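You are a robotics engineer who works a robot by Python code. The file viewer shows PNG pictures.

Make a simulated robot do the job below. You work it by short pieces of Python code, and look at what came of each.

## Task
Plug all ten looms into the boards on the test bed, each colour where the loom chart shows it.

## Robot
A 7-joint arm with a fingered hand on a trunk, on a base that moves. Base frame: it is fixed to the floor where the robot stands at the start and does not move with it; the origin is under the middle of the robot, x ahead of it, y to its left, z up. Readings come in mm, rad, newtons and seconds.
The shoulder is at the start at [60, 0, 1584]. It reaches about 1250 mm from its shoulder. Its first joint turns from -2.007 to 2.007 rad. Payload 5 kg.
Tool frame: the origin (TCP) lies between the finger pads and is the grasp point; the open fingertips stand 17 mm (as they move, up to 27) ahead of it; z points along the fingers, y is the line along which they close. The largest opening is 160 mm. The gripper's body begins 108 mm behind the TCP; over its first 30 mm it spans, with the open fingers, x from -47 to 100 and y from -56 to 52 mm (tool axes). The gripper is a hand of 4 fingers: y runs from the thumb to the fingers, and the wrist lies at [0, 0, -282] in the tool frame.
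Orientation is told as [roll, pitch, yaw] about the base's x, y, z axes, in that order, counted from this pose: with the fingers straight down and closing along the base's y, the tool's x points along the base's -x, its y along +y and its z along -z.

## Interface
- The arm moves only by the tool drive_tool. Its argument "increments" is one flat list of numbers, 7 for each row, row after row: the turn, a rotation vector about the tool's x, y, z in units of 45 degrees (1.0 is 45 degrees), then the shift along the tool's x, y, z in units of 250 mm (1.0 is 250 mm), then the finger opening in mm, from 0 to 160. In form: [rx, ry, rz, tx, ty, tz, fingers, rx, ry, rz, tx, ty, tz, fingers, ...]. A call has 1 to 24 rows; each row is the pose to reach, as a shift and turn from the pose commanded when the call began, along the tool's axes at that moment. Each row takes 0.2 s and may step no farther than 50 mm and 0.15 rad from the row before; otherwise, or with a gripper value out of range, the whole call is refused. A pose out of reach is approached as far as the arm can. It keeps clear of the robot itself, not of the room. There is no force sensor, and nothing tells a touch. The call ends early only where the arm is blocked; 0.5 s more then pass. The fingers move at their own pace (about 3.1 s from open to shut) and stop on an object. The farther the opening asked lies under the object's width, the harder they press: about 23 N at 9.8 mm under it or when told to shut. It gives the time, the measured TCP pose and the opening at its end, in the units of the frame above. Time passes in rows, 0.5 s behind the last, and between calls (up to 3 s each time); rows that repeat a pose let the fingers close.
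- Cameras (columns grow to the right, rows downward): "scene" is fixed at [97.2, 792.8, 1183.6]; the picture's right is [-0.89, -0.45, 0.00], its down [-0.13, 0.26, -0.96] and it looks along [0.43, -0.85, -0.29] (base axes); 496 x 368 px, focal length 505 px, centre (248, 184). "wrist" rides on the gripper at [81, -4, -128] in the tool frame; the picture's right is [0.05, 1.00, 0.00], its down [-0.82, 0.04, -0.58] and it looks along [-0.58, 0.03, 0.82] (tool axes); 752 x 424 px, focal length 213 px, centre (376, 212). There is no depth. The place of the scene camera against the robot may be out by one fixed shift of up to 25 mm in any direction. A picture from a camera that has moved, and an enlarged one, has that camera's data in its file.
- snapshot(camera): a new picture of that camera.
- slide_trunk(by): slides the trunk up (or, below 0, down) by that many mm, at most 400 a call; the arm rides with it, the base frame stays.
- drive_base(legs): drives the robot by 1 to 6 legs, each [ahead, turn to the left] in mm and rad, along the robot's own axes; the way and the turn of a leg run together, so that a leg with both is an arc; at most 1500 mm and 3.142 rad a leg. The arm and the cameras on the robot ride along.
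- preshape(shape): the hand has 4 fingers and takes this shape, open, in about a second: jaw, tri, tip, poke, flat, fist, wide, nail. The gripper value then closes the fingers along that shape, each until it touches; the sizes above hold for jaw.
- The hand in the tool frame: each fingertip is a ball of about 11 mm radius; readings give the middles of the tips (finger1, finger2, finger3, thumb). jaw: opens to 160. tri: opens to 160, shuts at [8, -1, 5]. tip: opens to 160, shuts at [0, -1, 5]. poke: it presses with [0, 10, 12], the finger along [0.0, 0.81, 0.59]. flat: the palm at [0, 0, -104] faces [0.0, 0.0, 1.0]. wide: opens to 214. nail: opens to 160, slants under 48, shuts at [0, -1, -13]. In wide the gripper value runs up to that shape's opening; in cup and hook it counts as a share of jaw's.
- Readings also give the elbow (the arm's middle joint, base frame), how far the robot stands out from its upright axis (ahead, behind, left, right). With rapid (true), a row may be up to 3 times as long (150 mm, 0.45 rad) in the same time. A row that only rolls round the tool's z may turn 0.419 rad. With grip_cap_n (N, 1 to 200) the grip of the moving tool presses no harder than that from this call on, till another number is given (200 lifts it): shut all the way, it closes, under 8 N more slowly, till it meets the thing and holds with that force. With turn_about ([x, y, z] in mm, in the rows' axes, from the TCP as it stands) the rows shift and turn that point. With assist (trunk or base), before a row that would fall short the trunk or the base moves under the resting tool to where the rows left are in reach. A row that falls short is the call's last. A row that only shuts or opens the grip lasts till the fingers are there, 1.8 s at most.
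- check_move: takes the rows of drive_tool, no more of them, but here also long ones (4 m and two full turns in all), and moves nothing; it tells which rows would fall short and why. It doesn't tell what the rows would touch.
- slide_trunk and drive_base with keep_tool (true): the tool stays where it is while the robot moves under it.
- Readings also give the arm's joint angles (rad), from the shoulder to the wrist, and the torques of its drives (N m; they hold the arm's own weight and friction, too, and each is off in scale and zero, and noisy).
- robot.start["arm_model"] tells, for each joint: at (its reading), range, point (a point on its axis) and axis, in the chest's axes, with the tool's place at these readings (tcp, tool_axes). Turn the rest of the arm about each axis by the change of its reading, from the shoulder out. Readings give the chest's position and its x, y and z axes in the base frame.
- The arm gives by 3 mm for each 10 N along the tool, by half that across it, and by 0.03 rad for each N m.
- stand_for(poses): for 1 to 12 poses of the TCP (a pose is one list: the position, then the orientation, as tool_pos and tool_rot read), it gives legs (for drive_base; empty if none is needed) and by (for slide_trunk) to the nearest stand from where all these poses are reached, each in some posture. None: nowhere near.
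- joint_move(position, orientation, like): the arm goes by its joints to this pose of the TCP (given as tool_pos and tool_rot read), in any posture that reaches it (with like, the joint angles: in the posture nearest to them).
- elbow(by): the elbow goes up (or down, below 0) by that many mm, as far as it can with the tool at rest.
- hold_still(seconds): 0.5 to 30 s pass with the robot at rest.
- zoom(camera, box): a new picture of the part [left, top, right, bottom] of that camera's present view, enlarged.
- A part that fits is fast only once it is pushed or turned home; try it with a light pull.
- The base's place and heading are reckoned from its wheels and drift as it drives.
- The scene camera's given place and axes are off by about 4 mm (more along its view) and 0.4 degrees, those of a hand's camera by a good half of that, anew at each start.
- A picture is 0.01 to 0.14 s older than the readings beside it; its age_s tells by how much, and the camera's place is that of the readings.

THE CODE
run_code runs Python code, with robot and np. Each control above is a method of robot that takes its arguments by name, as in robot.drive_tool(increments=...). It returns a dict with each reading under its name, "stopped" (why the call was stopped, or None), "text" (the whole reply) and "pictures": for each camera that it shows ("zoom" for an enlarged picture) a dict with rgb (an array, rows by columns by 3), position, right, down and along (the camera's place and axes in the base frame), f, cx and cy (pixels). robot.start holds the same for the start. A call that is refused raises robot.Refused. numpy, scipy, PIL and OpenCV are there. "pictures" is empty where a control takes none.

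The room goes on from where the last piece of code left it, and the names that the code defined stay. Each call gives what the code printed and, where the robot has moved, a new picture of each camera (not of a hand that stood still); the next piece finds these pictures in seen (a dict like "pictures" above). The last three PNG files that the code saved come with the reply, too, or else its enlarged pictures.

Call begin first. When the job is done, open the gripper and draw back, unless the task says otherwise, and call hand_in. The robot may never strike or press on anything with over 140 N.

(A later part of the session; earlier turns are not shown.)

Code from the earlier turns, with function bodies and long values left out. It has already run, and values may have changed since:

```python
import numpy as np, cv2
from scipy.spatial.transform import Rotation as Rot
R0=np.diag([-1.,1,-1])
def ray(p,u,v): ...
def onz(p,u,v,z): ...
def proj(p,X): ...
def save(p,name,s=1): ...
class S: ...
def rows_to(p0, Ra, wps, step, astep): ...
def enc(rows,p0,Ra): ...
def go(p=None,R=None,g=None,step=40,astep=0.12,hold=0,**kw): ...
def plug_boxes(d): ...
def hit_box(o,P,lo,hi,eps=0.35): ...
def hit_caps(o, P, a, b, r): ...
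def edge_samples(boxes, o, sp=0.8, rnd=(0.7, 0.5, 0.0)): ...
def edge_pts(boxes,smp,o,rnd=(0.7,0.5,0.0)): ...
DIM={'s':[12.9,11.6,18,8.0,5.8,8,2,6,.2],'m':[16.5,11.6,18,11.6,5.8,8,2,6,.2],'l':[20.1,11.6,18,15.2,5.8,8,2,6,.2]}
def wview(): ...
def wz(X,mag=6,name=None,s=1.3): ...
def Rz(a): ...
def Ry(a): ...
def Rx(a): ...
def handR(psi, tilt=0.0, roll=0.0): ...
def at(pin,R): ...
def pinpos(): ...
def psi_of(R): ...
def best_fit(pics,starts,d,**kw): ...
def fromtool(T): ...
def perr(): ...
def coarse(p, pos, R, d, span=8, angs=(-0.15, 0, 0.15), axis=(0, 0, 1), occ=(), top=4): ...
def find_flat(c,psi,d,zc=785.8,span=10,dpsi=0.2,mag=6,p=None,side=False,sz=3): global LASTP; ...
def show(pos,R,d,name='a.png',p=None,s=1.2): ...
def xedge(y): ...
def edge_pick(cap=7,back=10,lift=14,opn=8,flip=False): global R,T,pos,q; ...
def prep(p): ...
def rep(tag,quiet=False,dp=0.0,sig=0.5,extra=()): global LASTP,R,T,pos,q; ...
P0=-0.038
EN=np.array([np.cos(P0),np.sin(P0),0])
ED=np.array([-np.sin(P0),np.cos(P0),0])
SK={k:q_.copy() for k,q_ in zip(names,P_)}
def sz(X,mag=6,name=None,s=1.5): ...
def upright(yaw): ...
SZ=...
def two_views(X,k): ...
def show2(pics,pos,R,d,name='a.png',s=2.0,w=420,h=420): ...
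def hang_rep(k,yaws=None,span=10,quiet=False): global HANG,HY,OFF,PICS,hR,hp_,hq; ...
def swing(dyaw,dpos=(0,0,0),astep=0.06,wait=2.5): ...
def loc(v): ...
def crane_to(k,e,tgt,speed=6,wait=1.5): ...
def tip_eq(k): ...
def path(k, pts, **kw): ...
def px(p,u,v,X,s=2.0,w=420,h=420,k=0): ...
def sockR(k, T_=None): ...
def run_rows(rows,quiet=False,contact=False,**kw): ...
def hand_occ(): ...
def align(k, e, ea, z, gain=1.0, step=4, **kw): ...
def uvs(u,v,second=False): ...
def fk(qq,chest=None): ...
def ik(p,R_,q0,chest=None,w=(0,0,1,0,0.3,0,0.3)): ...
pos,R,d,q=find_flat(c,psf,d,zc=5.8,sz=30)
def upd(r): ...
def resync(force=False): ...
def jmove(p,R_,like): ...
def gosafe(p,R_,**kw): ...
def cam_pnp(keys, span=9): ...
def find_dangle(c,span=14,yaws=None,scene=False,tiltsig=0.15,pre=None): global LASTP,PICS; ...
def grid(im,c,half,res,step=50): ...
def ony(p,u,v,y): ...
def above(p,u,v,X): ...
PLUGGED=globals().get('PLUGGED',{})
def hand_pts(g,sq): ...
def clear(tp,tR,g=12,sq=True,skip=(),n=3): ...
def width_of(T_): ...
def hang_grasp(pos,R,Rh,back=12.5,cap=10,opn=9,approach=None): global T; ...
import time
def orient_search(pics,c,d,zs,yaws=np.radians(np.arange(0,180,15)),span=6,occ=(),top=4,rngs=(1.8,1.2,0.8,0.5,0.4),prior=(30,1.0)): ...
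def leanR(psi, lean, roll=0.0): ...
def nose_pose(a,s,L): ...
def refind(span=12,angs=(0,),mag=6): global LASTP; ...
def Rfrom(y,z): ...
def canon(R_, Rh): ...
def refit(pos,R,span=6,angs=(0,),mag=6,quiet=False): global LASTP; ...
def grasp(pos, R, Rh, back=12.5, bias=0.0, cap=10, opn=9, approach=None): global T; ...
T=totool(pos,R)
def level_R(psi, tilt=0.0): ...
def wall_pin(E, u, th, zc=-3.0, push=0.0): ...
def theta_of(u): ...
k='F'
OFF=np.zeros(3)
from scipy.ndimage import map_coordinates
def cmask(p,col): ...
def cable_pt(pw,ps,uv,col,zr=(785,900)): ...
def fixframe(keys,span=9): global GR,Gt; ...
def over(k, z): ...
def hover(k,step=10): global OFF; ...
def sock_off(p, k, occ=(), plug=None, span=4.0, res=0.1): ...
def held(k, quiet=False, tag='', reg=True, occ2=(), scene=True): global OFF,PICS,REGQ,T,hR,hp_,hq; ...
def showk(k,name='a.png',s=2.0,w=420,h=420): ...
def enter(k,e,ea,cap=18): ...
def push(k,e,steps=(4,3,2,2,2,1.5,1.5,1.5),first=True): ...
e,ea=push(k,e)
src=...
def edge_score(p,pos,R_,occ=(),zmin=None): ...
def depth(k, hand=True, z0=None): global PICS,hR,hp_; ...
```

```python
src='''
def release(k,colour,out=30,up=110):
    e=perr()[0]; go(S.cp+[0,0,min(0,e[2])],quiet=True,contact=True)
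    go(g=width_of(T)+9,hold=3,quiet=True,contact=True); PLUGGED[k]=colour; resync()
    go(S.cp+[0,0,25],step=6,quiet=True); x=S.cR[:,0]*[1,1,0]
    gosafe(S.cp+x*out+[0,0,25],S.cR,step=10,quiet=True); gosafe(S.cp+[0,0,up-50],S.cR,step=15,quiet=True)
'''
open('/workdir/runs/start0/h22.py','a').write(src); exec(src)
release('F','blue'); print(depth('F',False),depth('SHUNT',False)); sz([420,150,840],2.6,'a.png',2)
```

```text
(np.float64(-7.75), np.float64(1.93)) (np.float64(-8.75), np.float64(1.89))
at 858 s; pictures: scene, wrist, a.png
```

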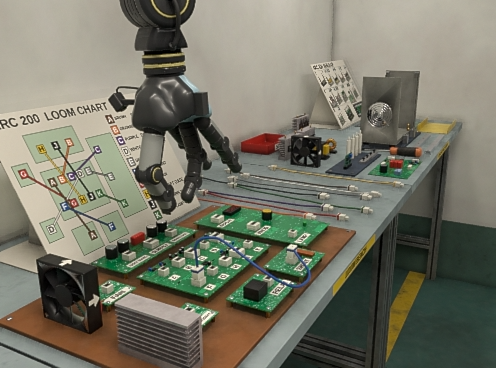

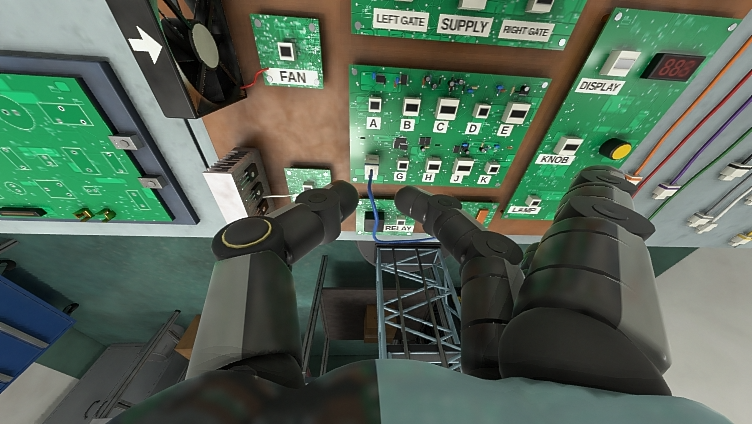

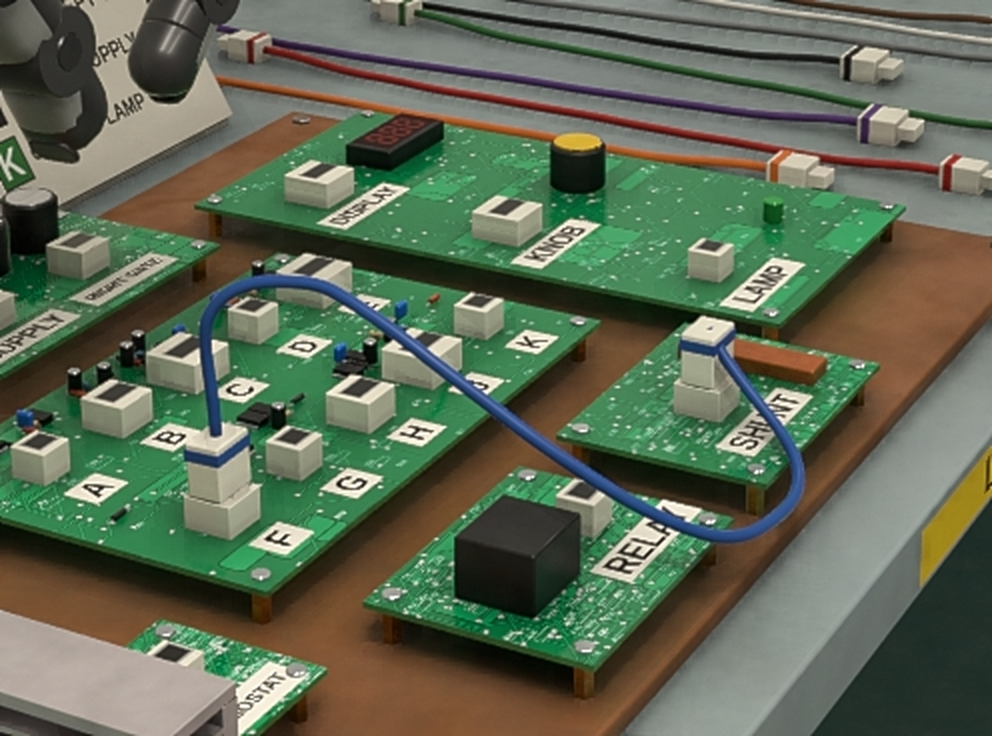

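```python
def homeclear(k,ps,ti,ro=0.04,plugged=None,back=12.5):
    global PLUGGED
    keep=PLUGGED; PLUGGED=dict(keep) if plugged is None else {j:1 for j in plugged}
    w=DIM[SZ[k]][0] if abs(np.sin(ps))<0.5 else 11.6
    Rh=Rz(ps+P0-np.pi)@R0@Rx(-ro)@Ry(ti); p=at(SK[k]+[0,0,back],Rh)
    c=min(clear(p,Rh,w-3,True,skip=(k,k+'plug'),n=1)+clear(p,Rh,w+5,False,skip=(k,k+'plug'),n=1)); PLUGGED=keep
    return c
for k_ in SK:
    if k_ in PLUGGED: continue
    for ti in (0,-0.32):
        print('%-7s %5.2f'%(k_,ti),' | '.join('%4d:%5.1f %-7s %-11s'%((np.degrees(ps),)+homeclear(k_,ps,ti,plugged=list(SK))) for ps in (0,np.pi/2,np.pi,-np.pi/2)))
```

```text
K        0.00    0:-11.6 idle+30 KNOBplug    |   90:  1.1 f2nail  parts1      |  180: -6.7 f2      Jplug       |  -90: -9.8 idle-30 SHUNTplug  
K       -0.32    0:-14.0 idle+30 KNOBplug    |   90: -3.1 idle+30 parts2      |  180: -6.9 f2      Jplug       |  -90: -3.4 idle-30 SHUNTplug  
J        0.00    0: -9.3 th      Hplug       |   90:  1.1 f2nail  parts1      |  180: -8.0 f2      Hplug       |  -90: -9.7 idle+30 SHUNTplug  
J       -0.32    0: -9.3 th      Hplug       |   90: -3.1 idle+30 parts2      |  180: -8.3 f2      Hplug       |  -90:-11.2 idle+30 SHUNTplug  
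H        0.00    0: -8.1 f2      Jplug       |   90:  1.1 f2nail  parts1      |  180: -9.2 th      Jplug       |  -90:-12.8 idle-30 RELAYplug  
H       -0.32    0: -8.3 f2      Jplug       |   90: -3.1 idle+30 parts2      |  180: -9.3 th      Jplug       |  -90: -3.4 idle-30 RELAYplug  
G        0.00    0: -6.4 th      Fplug       |   90:  1.1 f2nail  parts1      |  180: -6.3 th      Hplug       |  -90: -6.6 idle-30 cube       
G       -0.32    0: -6.6 th      Fplug       |   90: -3.1 idle+30 parts2      |  180: -6.6 th      Hplug       |  -90: -1.3 thnail  parts1     
E        0.00    0:-11.6 idle-30 KNOBplug    |   90: -9.7 idle+30 RGATEplug   |  180: -6.7 f2      Dplug       |  -90: -0.2 thnail  parts2     
E       -0.32    0: -8.2 th      Dplug       |   90:-11.3 idle+30 RGATEplug   |  180: -6.8 f2      Dplug       |  -90: -1.2 thnail  parts2     
D        0.00    0: -7.8 th      Cplug       |   90:-11.6 idle+30 SUPPLYplug  |  180: -7.6 th      Eplug       |  -90: -0.1 thnail  parts2     
D       -0.32    0: -8.1 th      Cplug       |   90:-13.4 idle+30 SUPPLYplug  |  180: -8.0 th      Eplug       |  -90: -1.1 thnail  parts2     
C        0.00    0: -9.3 th      Bplug       |   90:  1.5 f2nail  parts2      |  180: -8.1 f2      Bplug       |  -90:  0.0 thnail  parts2     
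C       -0.32    0: -9.3 th      Bplug       |   90:  0.8 f2nail  parts2      |  180: -8.3 f2      Bplug       |  -90: -1.0 thnail  parts2     
B        0.00    0: -8.1 f2      Cplug       |   90:-11.5 idle-30 SUPPLYplug  |  180: -9.2 th      Cplug       |  -90:  0.0 thnail  parts2     
B       -0.32    0: -8.3 f2      Cplug       |   90:-11.3 idle+30 LGATEplug   |  180: -9.3 th      Cplug       |  -90: -1.0 thnail  parts2     
A        0.00    0: -5.5 f2      Bplug       |   90: -9.8 idle-30 LGATEplug   |  180: -6.3 th      Bplug       |  -90:  0.0 thnail  parts2     
A       -0.32    0: -5.8 f2      Bplug       |   90: -4.2 idle-30 LGATEplug   |  180: -6.6 th      Bplug       |  -90: -1.0 thnail  parts2     
LAMP     0.00    0:  8.8 thnail  lampb       |   90:  8.6 idle-30 KNOBplug    |  180: -2.1 idle+30 SHUNTplug   |  -90:  8.8 thnail  lampb      
LAMP    -0.32    0:  6.0 idle+30 lampb       |   90:  6.0 idle+30 lampb       |  180: -1.4 idle+30 SHUNTplug   |  -90:  7.8 thnail  lampb      
KNOB     0.00    0:  9.0 thnail  lampb       |   90:  7.8 idle-30 disp        |  180:-11.6 idle-30 Eplug       |  -90:  9.1 thnail  lampb      
KNOB    -0.32    0:  6.4 idle+30 lampb       |   90:  6.4 idle+30 lampb       |  180:-12.9 idle+30 Kplug       |  -90:  6.4 idle+30 lampb      
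DISPLAY  0.00    0:  9.5 thnail  lampb       |   90:  9.6 thnail  lampb       |  180: -6.9 idle-30 RGATEplug   |  -90:  8.7 idle-30 KNOBplug   
DISPLAY -0.32    0:  6.9 idle+30 lampb       |   90:  8.6 thnail  lampb       |  180: -2.6 idle+30 parts2      |  -90:  6.9 idle+30 lampb      
RELAY    0.00    0: -6.7 th      cube        |   90:-13.6 idle-30 Hplug       |  180: -4.1 f2      cube        |  -90:  8.8 thnail  relayb     
RELAY   -0.32    0: -6.8 th      cube        |   90: -4.1 idle-30 Hplug       |  180: -4.2 f2      cube        |  -90:  7.8 thnail  relayb     
THERMO   0.00    0: -6.1 idle+30 Fplug       |   90:  9.1 thnail  thermob     |  180:-20.2 idle+30 sink        |  -90:  9.1 thnail  thermob    
THERMO  -0.32    0: -8.6 idle+30 Fplug       |   90:  2.1 idle+30 fan         |  180:-24.2 idle+30 sink        |  -90:  8.1 thnail  thermob    
RGATE    0.00    0: -7.3 idle-30 DISPLAYplug |   90:-20.2 idle-30 chart       |  180: -3.9 idle-30 cap2        |  -90:-11.5 idle+30 Eplug      
RGATE   -0.32    0: -1.7 idle-30 DISPLAYplug |   90:-25.8 idle+30 chart       |  180:  4.3 f2      SUPPLYplug  |  -90:-13.0 idle+30 Eplug      
SUPPLY   0.00    0:  5.0 f2      RGATEplug   |   90:-20.3 idle-30 chart       |  180:  4.9 idle-30 cap1        |  -90: -9.7 idle-30 Bplug      
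SUPPLY  -0.32    0:  1.1 idle+30 cap4        |   90:-25.8 idle+30 chart       |  180:  4.4 f2      LGATEplug   |  -90: -9.8 idle+30 Dplug      
LGATE    0.00    0: -3.9 idle+30 cap3        |   90:-20.3 idle-30 chart       |  180:  3.1 idle+30 FANplug     |  -90: -9.7 idle+30 Bplug      
LGATE   -0.32    0:-13.3 idle+30 cap3        |   90:-25.8 idle+30 chart       |  180:  3.8 idle+30 FANplug     |  -90:-11.3 idle+30 Bplug      
FAN      0.00    0:-17.7 th      fan         |   90:  9.7 thnail  fanb        |  180:-22.0 idle+30 fan         |  -90:  9.7 thnail  fanb       
FAN     -0.32    0:-19.6 th      fan         |   90: -1.8 idle+30 fan         |  180:-20.1 idle-30 fan         |  -90:  8.7 thnail  fanb
at 858 s; pictures: none, as the robot has not moved
```

```python
src='''
def heading(R_=None):
    R_=S.cR if R_ is None else R_
    y=R_[:,1]; return np.arctan2(y[1],y[0])+np.pi/2
def chkpath(poses):
    return robot.check_move(increments=enc([(np.array(p,float),R_,S.cg) for p,R_ in poses],S.cp,S.cR))['text']
def path(poses,step=20,astep=0.12,g=None,check=True,**kw):
    if check:
        t=chkpath(poses)
        if not t.startswith('every'): print(t[:500]); raise RuntimeError('not in reach')
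    g=S.cg if g is None else g
    return run_rows(rows_to(S.cp,S.cR,[(np.array(p,float),R_,g) for p,R_ in poses],step,astep),quiet=True,**kw)
def swing(pin,Rh,way=0,step=25,astep=0.14,g=None,**kw):
    # carry the pinch to pin while yawing to Rh; way +1 turns left, -1 right, 0 whichever the wrist allows
    dpsi=(heading(Rh)-heading()+np.pi)%(2*np.pi)-np.pi; opts=[dpsi,dpsi-2*np.pi*np.sign(dpsi)]
    if way: opts=[o for o in opts if o*way>0]
    for o in opts:
        n=max(1,int(np.ceil(abs(o)/0.6))); p0=pinpos(); rv=Rot.from_matrix(Rz(-o)@Rh@S.cR.T).as_rotvec(); poses=[]
        for i in range(1,n+1):
            t=i/n; R_=Rz(o*t)@Rot.from_rotvec(rv*t).as_matrix()@S.cR; poses.append((at(p0+(np.array(pin)-p0)*t,R_),R_))
        tx=chkpath(poses)
        if tx.startswith('every'): return path(poses,step,astep,g,check=False,**kw)
        print('yaw %.2f:'%o,tx[:250])
    raise RuntimeError('not in reach')
'''
open('/workdir/runs/start0/h23.py','w').write(src); exec(src)
d=DIM['l']; print(heading())
swing([480,100,1020],handR(P0),g=28); swing([400,-379,900],handR(P0),g=28); print(S.r['joint angles'])
a=wz([378,-379,786],5); b=wz([725,-386,786],6); save(np.vstack([a['rgb'],b['rgb']]),'a.png')
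```

```text
-0.03095934050909488
[0.927, 1.328, 0.415, 1.641, 2.004, -0.447, -1.285]
at 865 s; pictures: scene, wrist, a.png
```

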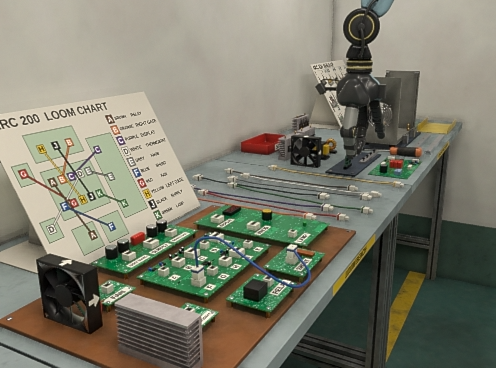

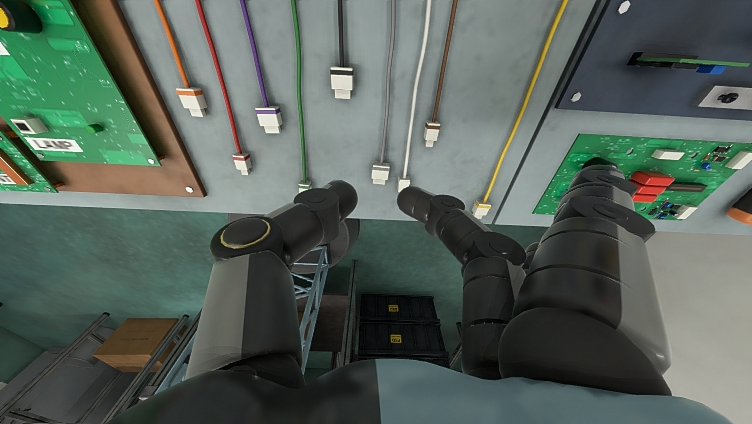

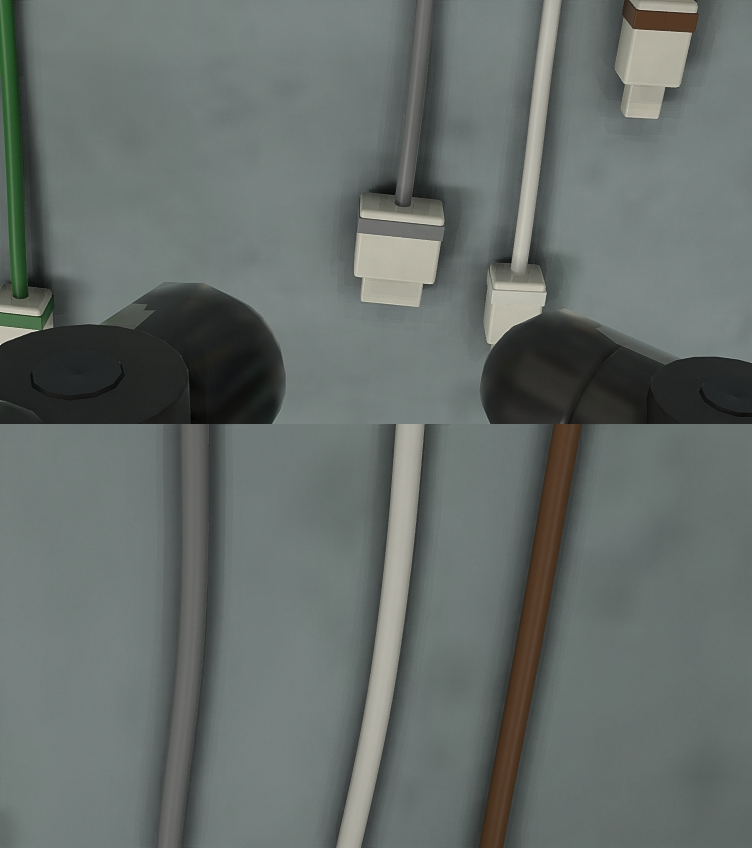

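```python
c=onz(a,397,280,786); print(c)
pos,R,d_,q=find_flat(c,np.pi,d); print(pos,np.degrees(psi_of(R)),q); show(pos,R,d,'b.png')
assert q>0.6
edge_pick(cap=7,back=10,lift=14,opn=6,flip=True); show(pos,R,d)
```

```text
[ 359.82 -384.68  786.  ]
[ 361.69 -383.8   784.97] 174.464035194568 0.8662233595676637
hover [ 362.49 -382.24  785.95] 174.39042563448388 0.94
closed g 15.4 pin [  7.46   0.2  -10.4 ] piv 179.8 wdir [-0.   -1.    0.02] q 0.92 idle [94.9  4.3] [96.1  4.1]
lift g 15.9 pin [  7.89   0.11 -10.4 ] piv -179.6 wdir [-0.   -1.    0.03] q 0.90 idle [106.4  -0.6] [105.9  -1.2]
at 872 s; pictures: scene, wrist, b.png, a.png
```

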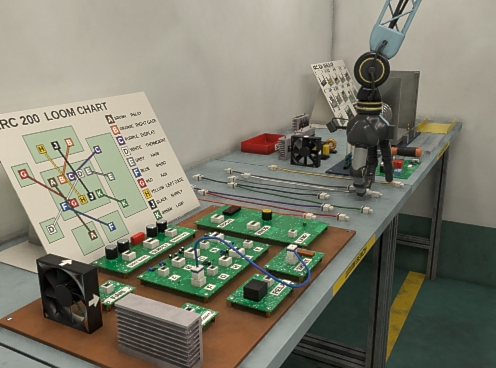

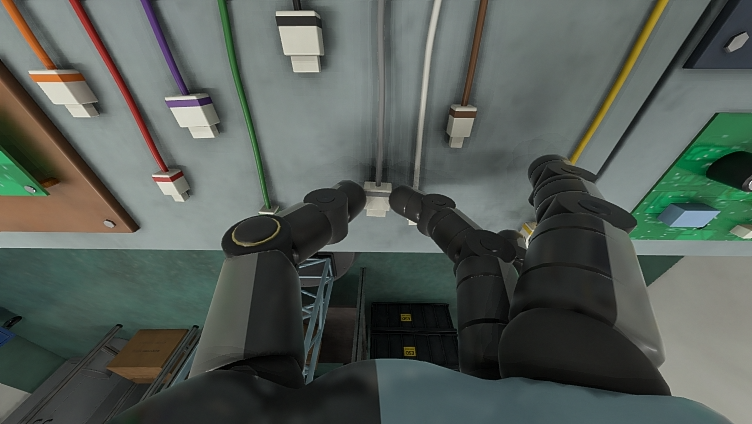

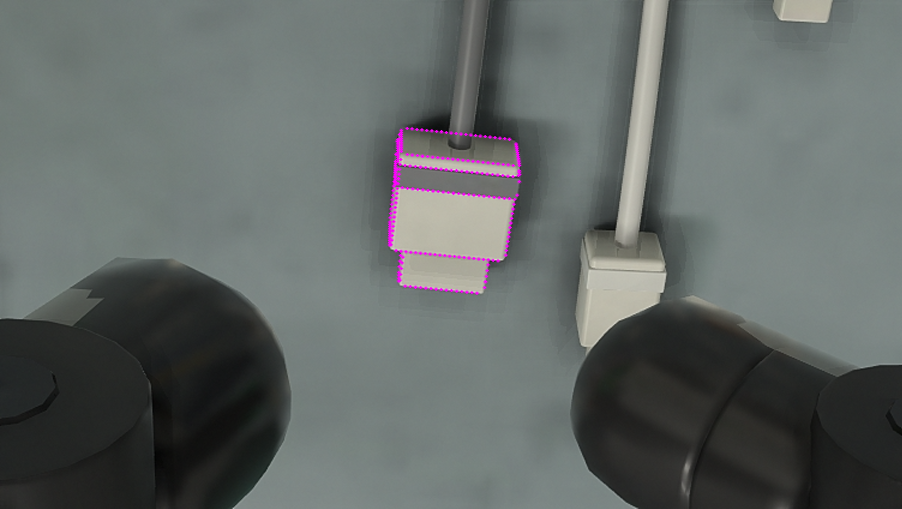

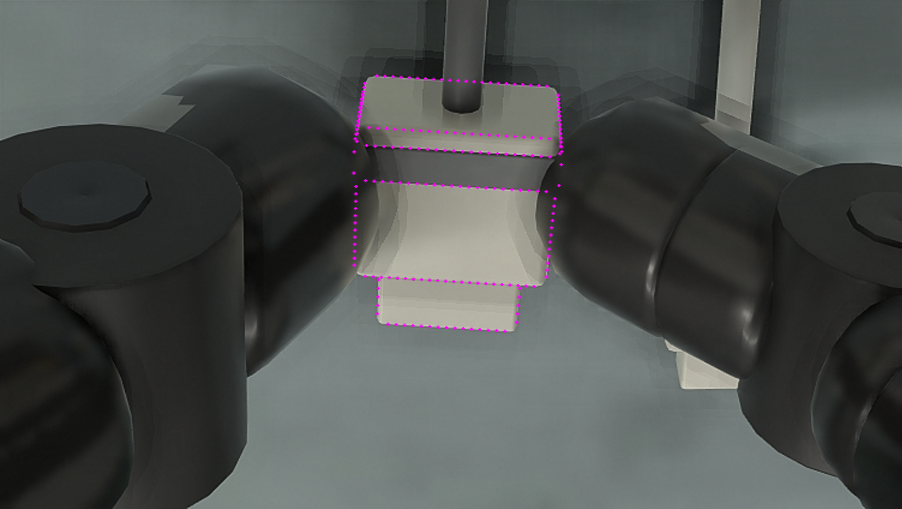

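```python
y=pinpos()[1]; Rh=S.cR.copy()
go(at([xedge(y)-50,y+8,806],Rh),Rh,step=12,quiet=True); go(at([xedge(y)-50,y+8,788],Rh),Rh,step=6,quiet=True); rep('edge')
go(g=d[0]+12,hold=3,quiet=True); go(S.cp+[0,0,12],step=6,quiet=True,hold=2)
pos,R,q=refit(pos,R,10,[Rot.from_rotvec(S.cR[:,1]*a).as_matrix()@R for a in (-0.3,-0.2,-0.1,0,0.1,0.2,0.3)]); show(pos,R,d)
```

```text
edge g 15.0 pin [  8.42   0.25 -10.53] piv 178.0 wdir [-0. -1.  0.] q 0.92 idle [108.3  -2.7] [109.3  -3.4]
plug [ 234.48 -377.93  768.4 ] nose [-0.96  0.04  0.29] width [0.06 1.   0.06] q 0.22
at 878 s; pictures: scene, wrist, a.png
```

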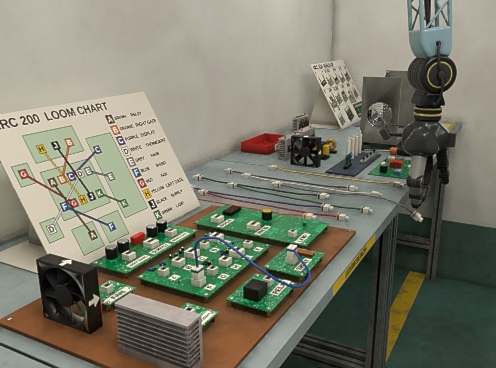

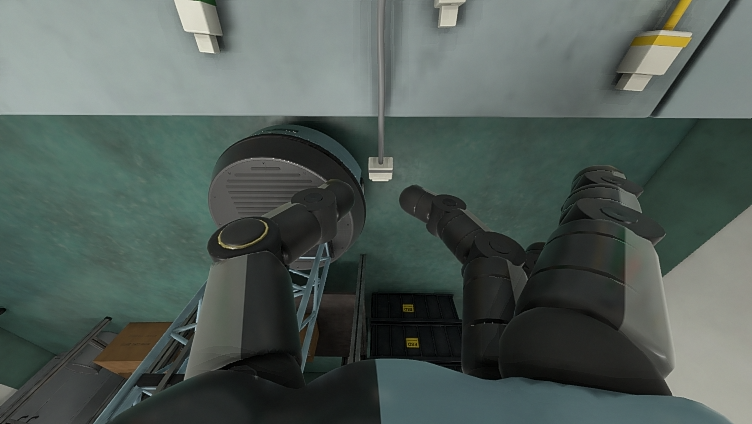

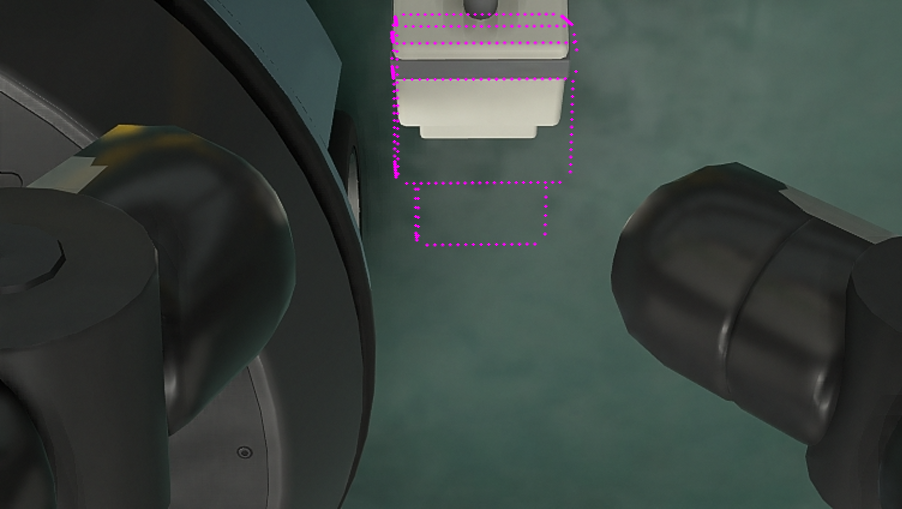

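```python
src='''
def blob(c,mag=3,thr=150,rad=45,p=None):
    # middle of the bright plug-sized blob nearest to c in the hand camera's view, at c's distance
    p=p or wz(c,mag); im=cv2.GaussianBlur(p['rgb'].astype(np.float32),(0,0),1.2); dist=(np.array(c)-p['position'])@p['along']; sc=p['f']/dist
    m=((im.min(-1)>thr*0.85)&(im[...,0]>=im[...,2]+2)).astype(np.uint8); kk=int(5*sc)|1
    m=cv2.morphologyEx(cv2.morphologyEx(m,cv2.MORPH_CLOSE,np.ones((kk,kk),np.uint8)),cv2.MORPH_OPEN,cv2.getStructuringElement(cv2.MORPH_ELLIPSE,(kk+2,kk+2)))
    n,lab,st,ce=cv2.connectedComponentsWithStats(m); uv=proj(p,c); best=None
    for i in range(1,n):
        ar=st[i,4]/sc**2; dd=np.linalg.norm(ce[i]-uv)/sc
        if 40<ar<900 and dd<rad and (best is None or dd<best[0]): best=(dd,ce[i],ar)
    if best is None: return None
    o,r_=ray(p,*best[1]); return o+r_*dist/(r_@p['along'])
def orient_search(pics,c,d,zs,yaws=np.radians(np.arange(0,180,15)),span=6,occ=(),top=4,rngs=(1.8,1.2,0.8,0.5,0.4),prior=(30,1.0)):
    # c: middle of the plug; zs: nose directions; yaws: turns about the nose, 0 = width along the bench edge
    cand=[]
    for z in zs:
        z=np.array(z,float);z/=np.linalg.norm(z); B=Rfrom(ED-z*(z@ED),z)
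        cand+=coarse(pics[0],np.array(c,float)+5*z,B,d,span,[B@Rz(y) for y in yaws],occ=occ,top=2)
    cand.sort(key=lambda x:-x[0])
    return best_fit(pics,[x[1:] for x in cand[:top]],d,occ=occ,rngs=rngs,prior=prior)
def droop(deg,side=0.0): return -EN*np.cos(np.radians(deg))+ED*side-np.array([0,0,np.sin(np.radians(deg))])
def find_hang(c,zs,yaws=(0,),span=6,thr=150,rad=45):
    global LASTP
    X=blob(c,3 if np.linalg.norm(np.array(c)-wview()['position'])<260 else 5,thr,rad); assert X is not None,'no blob'
    LASTP=wz(X,6); r=orient_search([LASTP],X,d,zs,np.radians(yaws),span,hand_occ(),prior=(25,1.0))
    if r[3]<0.7:
        r2=refit(r[0],r[1],4,quiet=True)
        if r2[2]>r[3]: r=(r2[0],r2[1],d,r2[2])
    n=r[1][:,2]; print('hang',r[0],'nose',n,'droop %.0f'%np.degrees(np.arctan2(-n[2],-n@EN)),'width',r[1][:,1],'q %.2f'%r[3],'from edge %.0f'%(xedge(r[0][1])-r[0][0]))
    return r[0],r[1],r[3]
'''
open('/workdir/runs/start0/h23.py','a').write(src); exec(src)
t0=time.time(); pos,R,q=find_hang([242,-376,762],[droop(a) for a in (15,25,35,45)]); show(pos,R,d); print(time.time()-t0)
```

```text
hang [ 237.78 -377.95  751.81] nose [-0.83  0.03 -0.55] droop 34 width [0.04 1.   0.01] q 0.88 from edge 53
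2.5232763290405273
at 878 s; pictures: a.png
```

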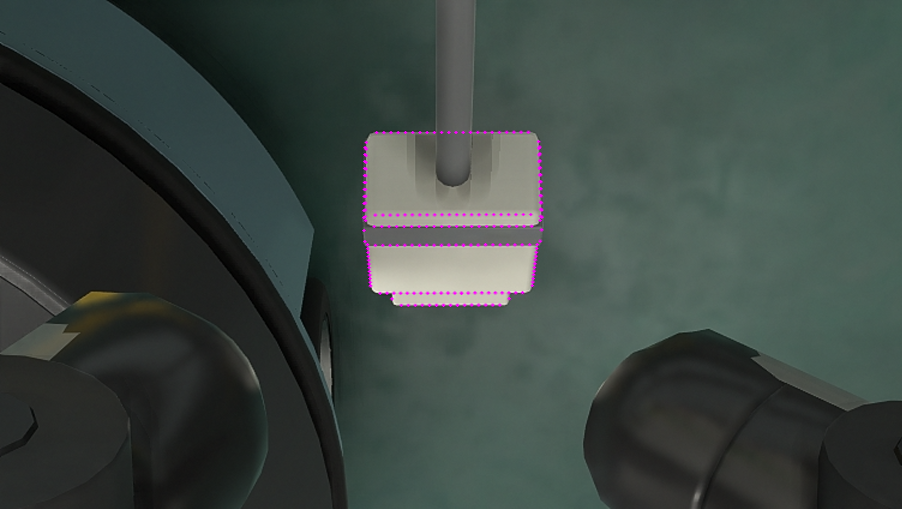

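```python
src='''
from scipy.optimize import minimize
def hang_shape(Lo,EI=4070.,w=0.011,W=1.0,n=30):
    # stiff end over an edge: cable length Lo beyond it; gives points (outward, up) from the edge and the droop
    h=Lo/n; th=np.linspace(0.2,0.8,n+1)
    for it in range(600):
        tm=(th[1:]+th[:-1])/2; x=np.r_[0,np.cumsum(np.cos(tm))*h]; xc=x[-1]+11*np.cos(th[-1]); xm=(x[1:]+x[:-1])/2
        M=np.array([W*(xc-x[i])+w*h*(xm[i:]-x[i]).sum() for i in range(n+1)]); l=2*np.sqrt(max(M[0],1)/w)
        new=M[0]*l/6/EI+np.r_[0,np.cumsum((M[1:]+M[:-1])/2)*h/EI]; th=0.93*th+0.07*new
    z=-np.r_[0,np.cumsum(np.sin(tm))*h]+2*np.cos(th[0]); return np.c_[x+2*np.sin(th[0]),z],th[-1]
'''
open('/workdir/runs/start0/h23.py','a').write(src); exec(src)
for Lo in (42,60,80,100,120,150):
    P,th=hang_shape(Lo,EI=3500); y=-378; n=droop(np.degrees(th)); pin=np.array([xedge(y)-P[-1,0],y,780+P[-1,1]])+5.5*n
    cab=np.c_[xedge(y)-P[:,0],np.full(len(P),y),780+P[:,1]]; out=[]
    for yaw in (0,0.15,0.3):
        best=None
        for off in np.arange(0,60,2.5):
            Rp=Rfrom(-ED,n)@Rz(-yaw) ; Rh=Rp@Ry(np.radians(off)); tp=at(pin,Rh)
            if (Rh[:,1]@EN)>1e-3: Rp=Rfrom(-ED,n)@Rz(yaw); Rh=Rp@Ry(np.radians(off)); tp=at(pin,Rh)
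            c=min(clear(tp,Rh,25,False,n=1)+clear(tp,Rh,17,True,n=1))
            if c[0]>2.5: best=(off,c[:2]); break
        out.append(best)
    print(Lo,'droop %.0f'%np.degrees(th),'pin out %.0f down %.0f'%(xedge(y)-pin[0],780-pin[2]),out)
```

```text
42 droop 39 pin out 40 down 24 [None, (np.float64(40.0), (2.7, 'idle+30')), (np.float64(35.0), (3.1, 'th'))]
60 droop 55 pin out 46 down 45 [(np.float64(35.0), (3.7, 'idle+30')), (np.float64(22.5), (2.9, 'idle+30')), (np.float64(25.0), (4.2, 'th'))]
80 droop 68 pin out 47 down 69 [(np.float64(22.5), (3.9, 'idle+30')), (np.float64(15.0), (3.1, 'idle+30')), (np.float64(12.5), (3.0, 'th'))]
100 droop 77 pin out 45 down 92 [(np.float64(15.0), (3.3, 'idle+30')), (np.float64(10.0), (3.0, 'idle+30')), (np.float64(7.5), (5.1, 'th'))]
120 droop 82 pin out 43 down 114 [(np.float64(12.5), (4.6, 'idle+30')), (np.float64(12.5), (5.8, 'cam')), (np.float64(15.0), (6.8, 'palm'))]
150 droop 86 pin out 38 down 146 [(np.float64(32.5), (8.4, 'cam')), (np.float64(32.5), (7.8, 'cam')), (np.float64(32.5), (7.4, 'cam'))]
at 878 s; pictures: none, as the robot has not moved
```

```python
src='''
def plan_grasp(pos,R,kind,cam,back=12.5,need=3.0,offs=np.arange(0,75,2.5),mis=(0,0.08),opn=9):
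    # kind 'w' or 't': pinch across width or thickness; cam +1: camera on the bench side. Gives the hand pose nearest in line with the plug
    a=R[:,1] if kind=='w' else R[:,0]; wd=d[0] if kind=='w' else d[1]; n=R[:,2]; pin=pos-back*n
    B=Rfrom(a,n)
    if (B[:,0]@(EN+[0,0,0.5]))*cam<0: B=B@Rz(np.pi)
    for off in offs:
        res=[]
        for m in set(list(mis)+[-x for x in mis]):
            Rh=B@Rz(m)@Ry(np.radians(off)*cam); tp=at(pin,Rh)
            res.append((min(clear(tp,Rh,wd+opn,False,n=1)+clear(tp,Rh,wd-3,True,n=1)),m,Rh))
        ok=[r for r in res if r[0][0]>need]
        if ok:
            b=min(ok,key=lambda r:abs(r[1])); print('plan: off',off,'mis',b[1],b[0],'heading %.0f'%np.degrees(heading(b[2])),'z',b[2][:,2]); return b[2]
    raise RuntimeError('no grasp')
def natural(Lo,y,EI=3500):
    P,th=hang_shape(Lo,EI); n=droop(np.degrees(th)); rear=np.array([xedge(y)-P[-1,0],y,780+P[-1,1]]); return rear+18*n,n,np.degrees(th)
def place_plug(pos_,n,roll=0.0,**kw):
    # bring the held plug to pos_ with nose n; the pinched axis ends along the bench edge, turned by roll about the nose
    i=1 if abs(T[1][1,1])>0.7 else 0; Rp=fromtool(T)[1]; a=ED*np.sign(ED@Rp[:,i]); B=Rfrom(a,n)
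    B=(B if i==1 else B@Rz(np.pi/2))@Rz(roll); Rh=B@T[1].T; p=pos_-Rh@T[0]
    print('place',clear(p,Rh,width_of(T)+12,False,n=2),'hand z',Rh[:,2]); gosafe(p,Rh,quiet=True,**kw); return pos_,B
def let_go(extra=14,back=30,wait=1.0):
    go(g=width_of(T)+extra,hold=3,quiet=True); go(S.cp-S.cR[:,2]*back,step=8,quiet=True,hold=int(wait/0.2))
'''
open('/workdir/runs/start0/h23.py','a').write(src); exec(src)
Rh=plan_grasp(pos,R,'w',+1,offs=np.arange(55,90,2.5),need=4)
grasp(pos,R,Rh,back=11,cap=9,approach=-Rh[:,2]*18)
show(pos,R,d)
```

```text
plan: off 57.5 mis 0.08 (4.1, 'idle+30', 'bench') heading -5 z [ 0.01 -0.06 -1.  ]
clear [(8.0, 'idle+30', 'bench'), (45.5, 'idle+30', 'beam')] [(5.3, 'idle+30', 'bench'), (33.3, 'idle+30', 'beam')]
plug [ 237.66 -377.29  750.98] nose [-0.84  0.03 -0.55] width [-0.03 -1.   -0.01] q 0.79
around [  1.23   0.71 -10.27] 0.75
around [ -0.33  -0.24 -11.54] 0.75
closed g 15.5 pin [  0.75   0.45 -10.08] piv 147.7 wdir [0.04 1.   0.05] q 0.71 idle [97.3  4.3] [97.3  2.8]
at 884 s; pictures: scene, wrist, a.png
```

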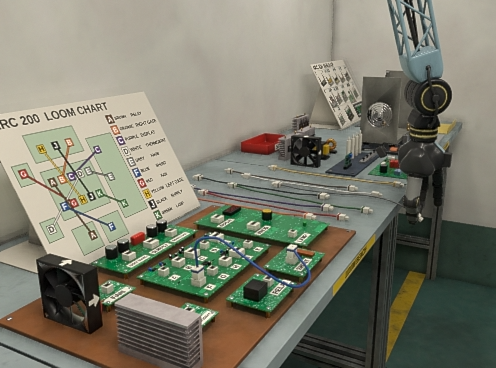

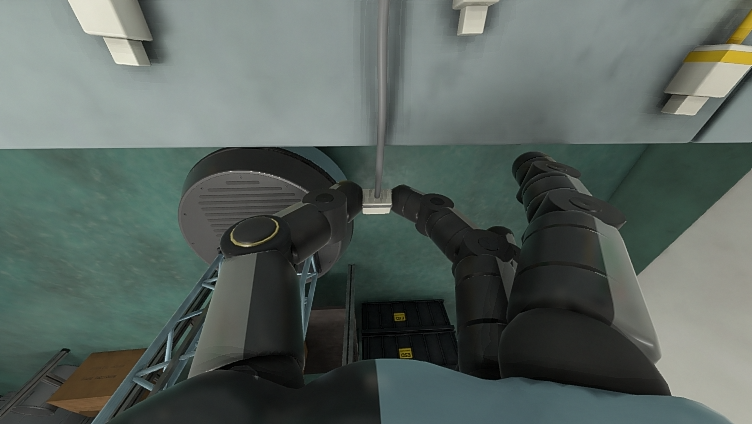

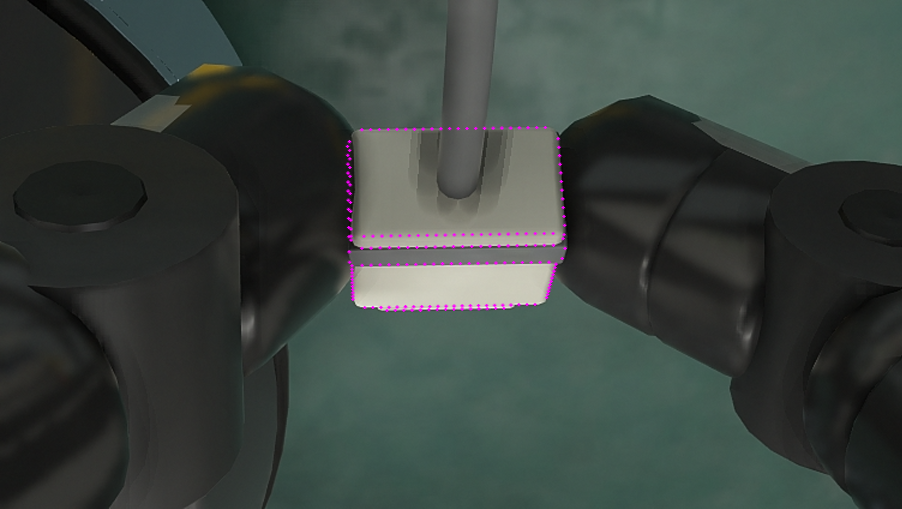

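```python
p_,n,dr=natural(100,-377); print(p_,dr)
place_plug(p_,droop(dr-5),0.25,step=8,astep=0.06); rep('placed'); print(S.r['joint angles'])
let_go()
pos,R,q=find_hang(pos-5*R[:,2],[droop(a) for a in (60,70,80,90)],(-15,0,15)); show(pos,R,d)
```

```text
[ 242.41 -376.84  676.21] 76.62852098912812
place [(44.5, 'th', 'bench'), (48.5, 'thnail', 'beam')] hand z [ 0.58 -0.28 -0.76]
placed g 15.4 pin [  0.82   0.41 -10.04] piv 147.1 wdir [0.03 1.   0.06] q 0.81 idle [95.3  4.3] [95.6  3.6]
[0.618, 1.833, -0.237, 1.71, 2.855, 1.152, -1.55]
hang [ 231.44 -378.23  678.6 ] nose [-0.33  0.02 -0.94] droop 71 width [0.02 1.   0.01] q 0.81 from edge 59
at 892 s; pictures: scene, wrist, a.png
```

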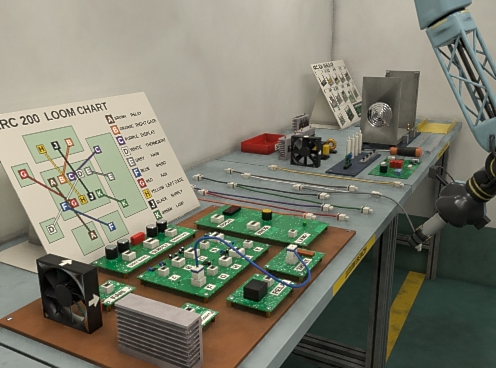

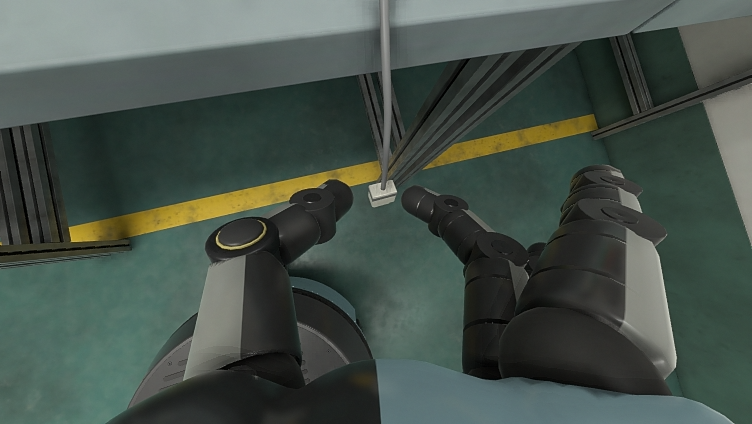

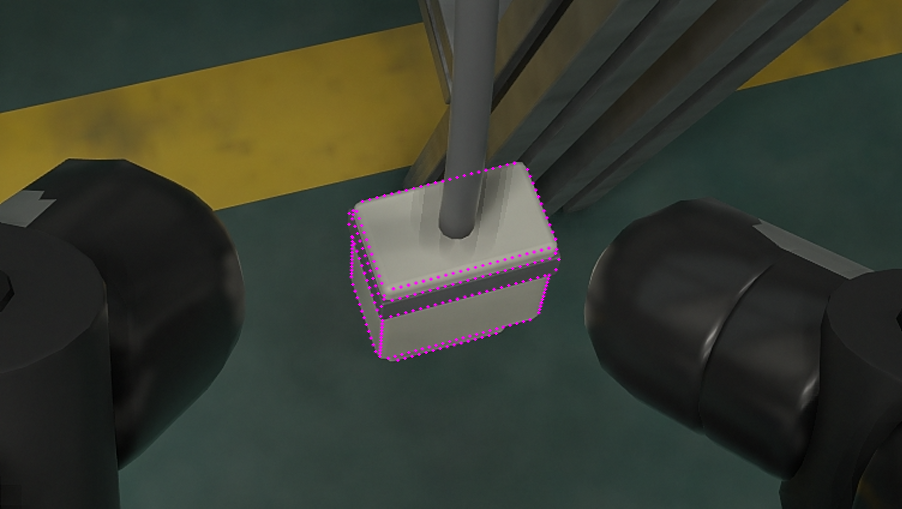

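```python
Rh=plan_grasp(pos,R,'w',+1,back=13,mis=(0,0.08,0.15),need=3.5)
pin=pos-13*R[:,2]; ap=-Rh[:,0]*20-Rh[:,2]*8
gosafe(at(pin+ap*1.3,Rh),Rh,g=d[0]+10,step=8,astep=0.07,quiet=True); print(S.r['joint angles'])
grasp(pos,R,Rh,back=13,cap=10,approach=ap*0.7); show(pos,R,d)
```

```text
plan: off 12.5 mis 0.15 (6.1, 'idle+30', 'bench') heading -9 z [-0.12 -0.02 -0.99]
[0.693, 1.59, -0.072, 1.607, 2.386, -0.037, -1.375]
clear [(6.8, 'idle+30', 'bench'), (38.7, 'idle+30', 'beam')] [(6.1, 'idle+30', 'bench'), (36.8, 'idle+30', 'beam')]
plug [ 231.92 -379.48  680.05] nose [-0.38 -0.05 -0.92] width [-0.01 -1.    0.06] q 0.11
Traceback (most recent call last):
  File "code169", line 4, in <module>
    grasp(pos,R,Rh,back=13,cap=10,approach=ap*0.7); show(pos,R,d)
    ~~~~~^^^^^^^^^^^^^^^^^^^^^^^^^^^^^^^^^^^^^^^^^
AssertionError
at 896 s; pictures: scene, wrist, 1237_zoom.png
```

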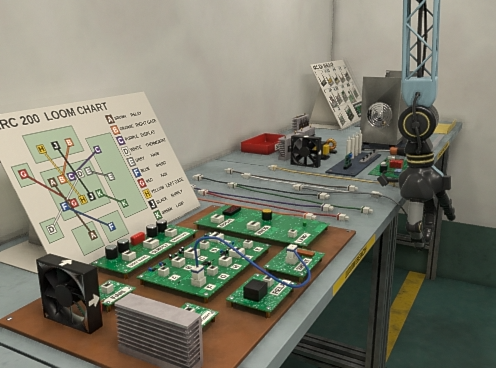

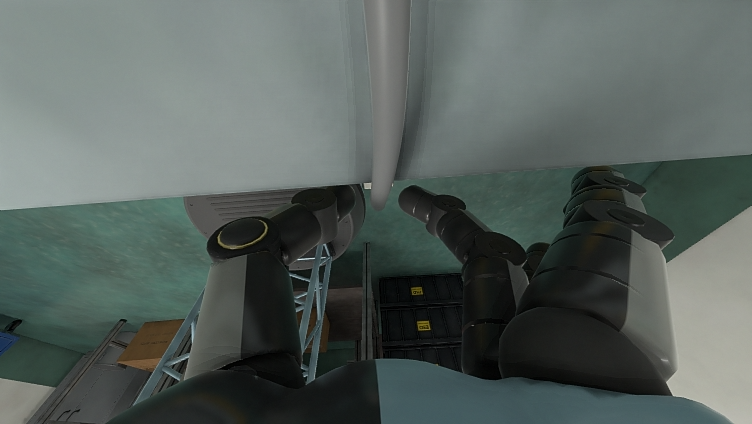

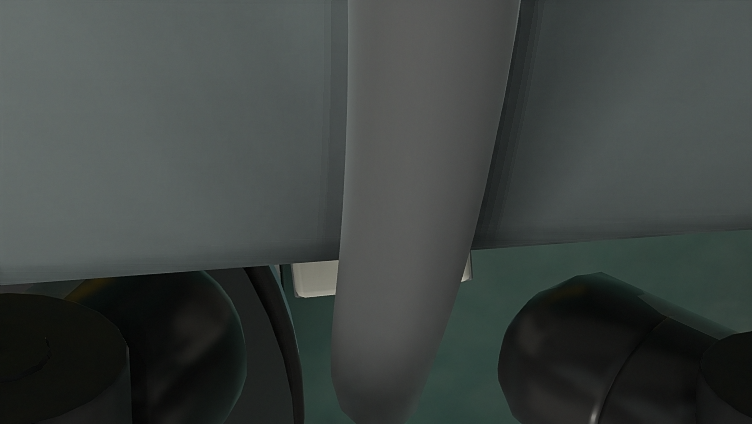

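```python
pos=np.array([231.44,-378.23,678.6]); R=Rfrom([0.02,1,0.01],[-0.33,0.02,-0.94])
Rh=handR(P0); go(at([175,-378,730],Rh),Rh,step=10,quiet=True)
Rh=plan_grasp(pos,R,'w',-1,back=13,mis=(0,0.08,0.15),need=3.5)
swing([175,-378,725],Rh,way=-1); print(S.r['joint angles'])
pos,R,q=find_hang(pos-5*R[:,2],[droop(a) for a in (65,72,80)],(-10,0,10))
Rh=plan_grasp(pos,R,'w',-1,back=13,mis=(0,0.08,0.15),need=3.5)
grasp(pos,R,Rh,back=13,cap=10); show(pos,R,d)
```

```text
plan: off 12.5 mis -0.08 (4.4, 'idle-30', 'bench') heading 183 z [-0.12  0.03 -0.99]
[0.782, 1.546, -0.058, 1.681, 2.623, -0.026, 1.216]
hang [ 231.13 -377.67  680.35] nose [-0.32  0.03 -0.95] droop 71 width [0.02 1.   0.02] q 0.88 from edge 59
plan: off 10.0 mis -0.15 (5.7, 'idle-30', 'bench') heading 187 z [-0.15  0.05 -0.99]
clear [(6.7, 'idle-30', 'bench'), (40.2, 'idle-30', 'beam')] [(5.7, 'idle-30', 'bench'), (37.8, 'idle-30', 'beam')]
plug [ 231.58 -377.8   678.68] nose [-0.32  0.02 -0.95] width [0.02 1.   0.02] q 0.80
around [ -1.28  -0.09 -13.94] 0.82
around [  0.99  -0.03 -11.66] 0.8
closed g 17.2 pin [  0.26   1.06 -12.3 ] piv 80.1 wdir [-0.09  1.    0.02] q 0.92 idle [98.2  3.8] [99.1  2.8]
at 910 s; pictures: scene, wrist, a.png
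```

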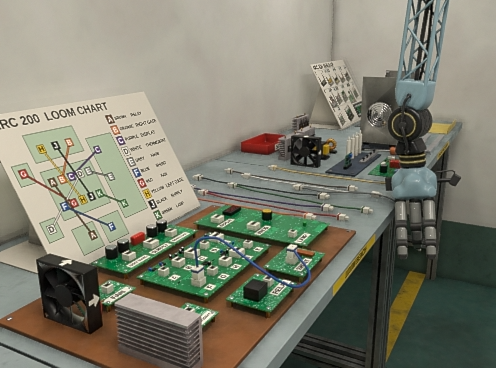

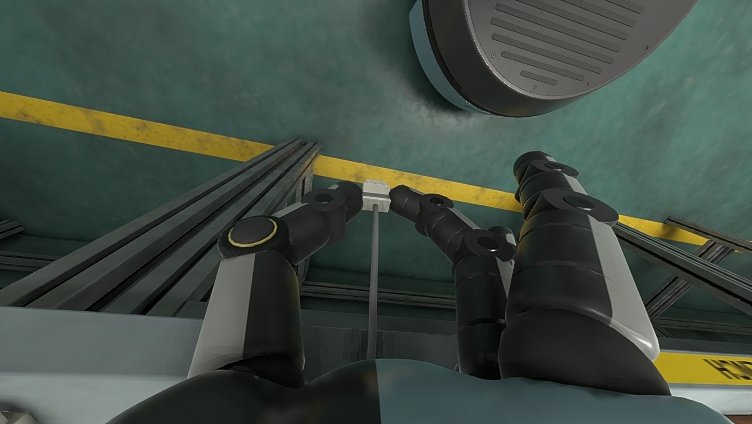

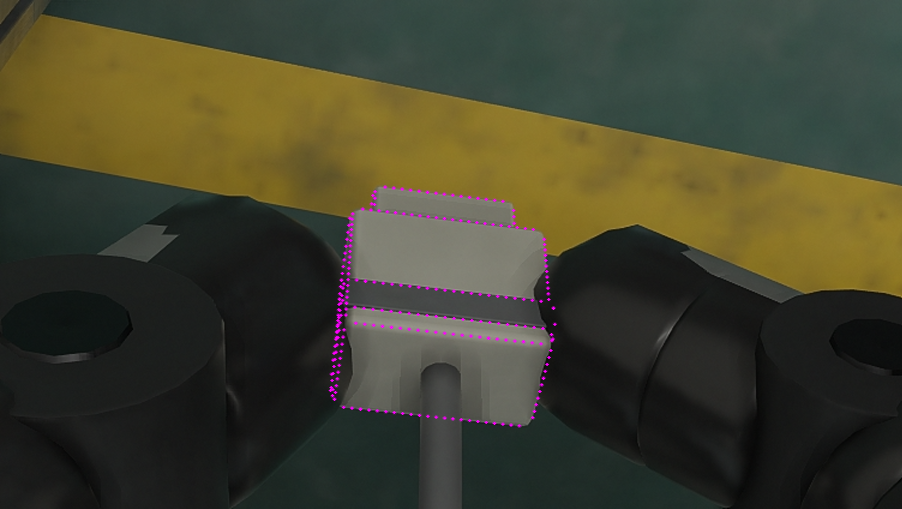

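```python
Rh=handR(np.pi+P0,-0.17)
path([(at([215,-378,760],Rh),Rh),(at([240,-378,900],Rh),Rh),(at([400,-378,1110],Rh),Rh)],step=15,astep=0.06); rep('lifted')
a=sz([450,-378,1000],2.5)
Rh=handR(P0,-0.17); swing([385,30,1120],Rh,way=1,step=15,astep=0.08); rep('turned'); print(S.r['joint angles'])
upd(robot.hold_still(seconds=1.0)); sz([330,30,1000],1.3,'a.png',1.5)
```

```text
lifted g 17.0 pin [  0.33   0.84 -12.64] piv 77.8 wdir [-0.09  1.    0.04] q 0.73 idle [98.2  3.8] [93.8  4.3]
yaw 3.14: would fall short: row 6 (row 6: joint 5, 7 at its end (1 is at the shoulder); short by 27.0 mm and 2.129 rad; another posture of the arm reaches the last pose; with assist the robot looks for a place from which the rows are in reach)
fingertips at th
Traceback (most recent call last):
  File "code171", line 4, in <module>
    Rh=handR(P0,-0.17); swing([385,30,1120],Rh,way=1,step=15,astep=0.08); rep('turned'); print(S.r['joint angles'])
                        ~~~~~^^^^^^^^^^^^^^^^^^^^^^^^^^^^^^^^^^^^^^^^^^^
RuntimeError: not in reach
at 920 s; pictures: scene, wrist, 1259_zoom.png, 1260_zoom.png
```

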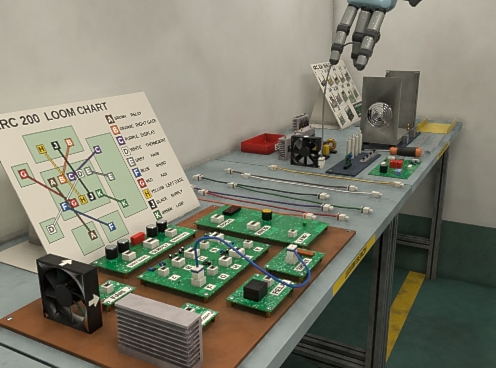

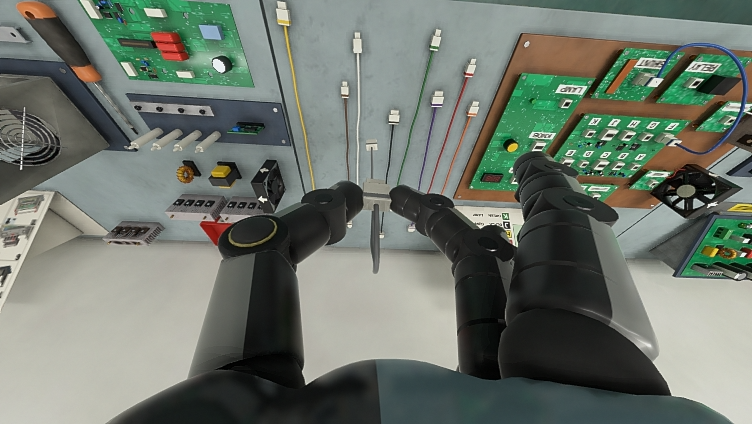

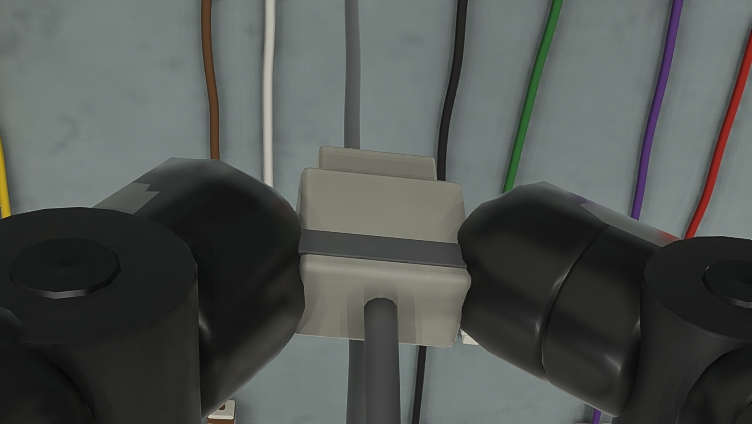

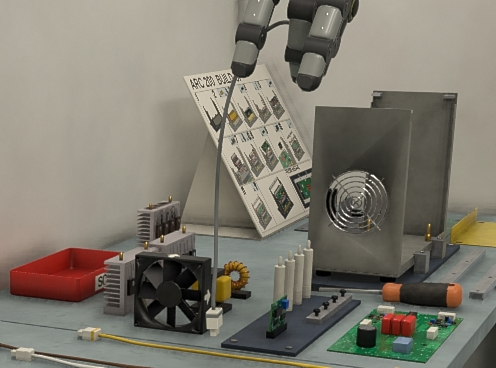

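```python
print(S.r['joint angles'],S.r["joints allow a turn about the tool's z of"],S.r['elbow'],S.r['chest position'])
Rh=handR(P0,-0.17)
try:
    swing([370,30,1120],Rh,way=-1,step=15,astep=0.08); rep('turned'); print(S.r['joint angles'])
except RuntimeError as ex: print(ex)
upd(robot.hold_still(seconds=1.0)); sz([330,30,1000],1.3,'a.png',1.5)
```

```text
[0.955, 0.88, 0.382, 1.95, 2.442, -0.286, 1.522] [1.745, -4.887] [122.2, -332.6, 1797.2] [-179.7, 0.7, 1507.4]
yaw -3.14: would fall short: row 3, 4, 5, 6 (row 3: joint 5, 7 at its end (1 is at the shoulder); short by 23.0 mm and 0.175 rad; another posture of the arm reaches the last pose; with assist the robot looks for a place from which the rows are in reach)
fingert
not in reach
at 921 s; pictures: scene, wrist, a.png
```

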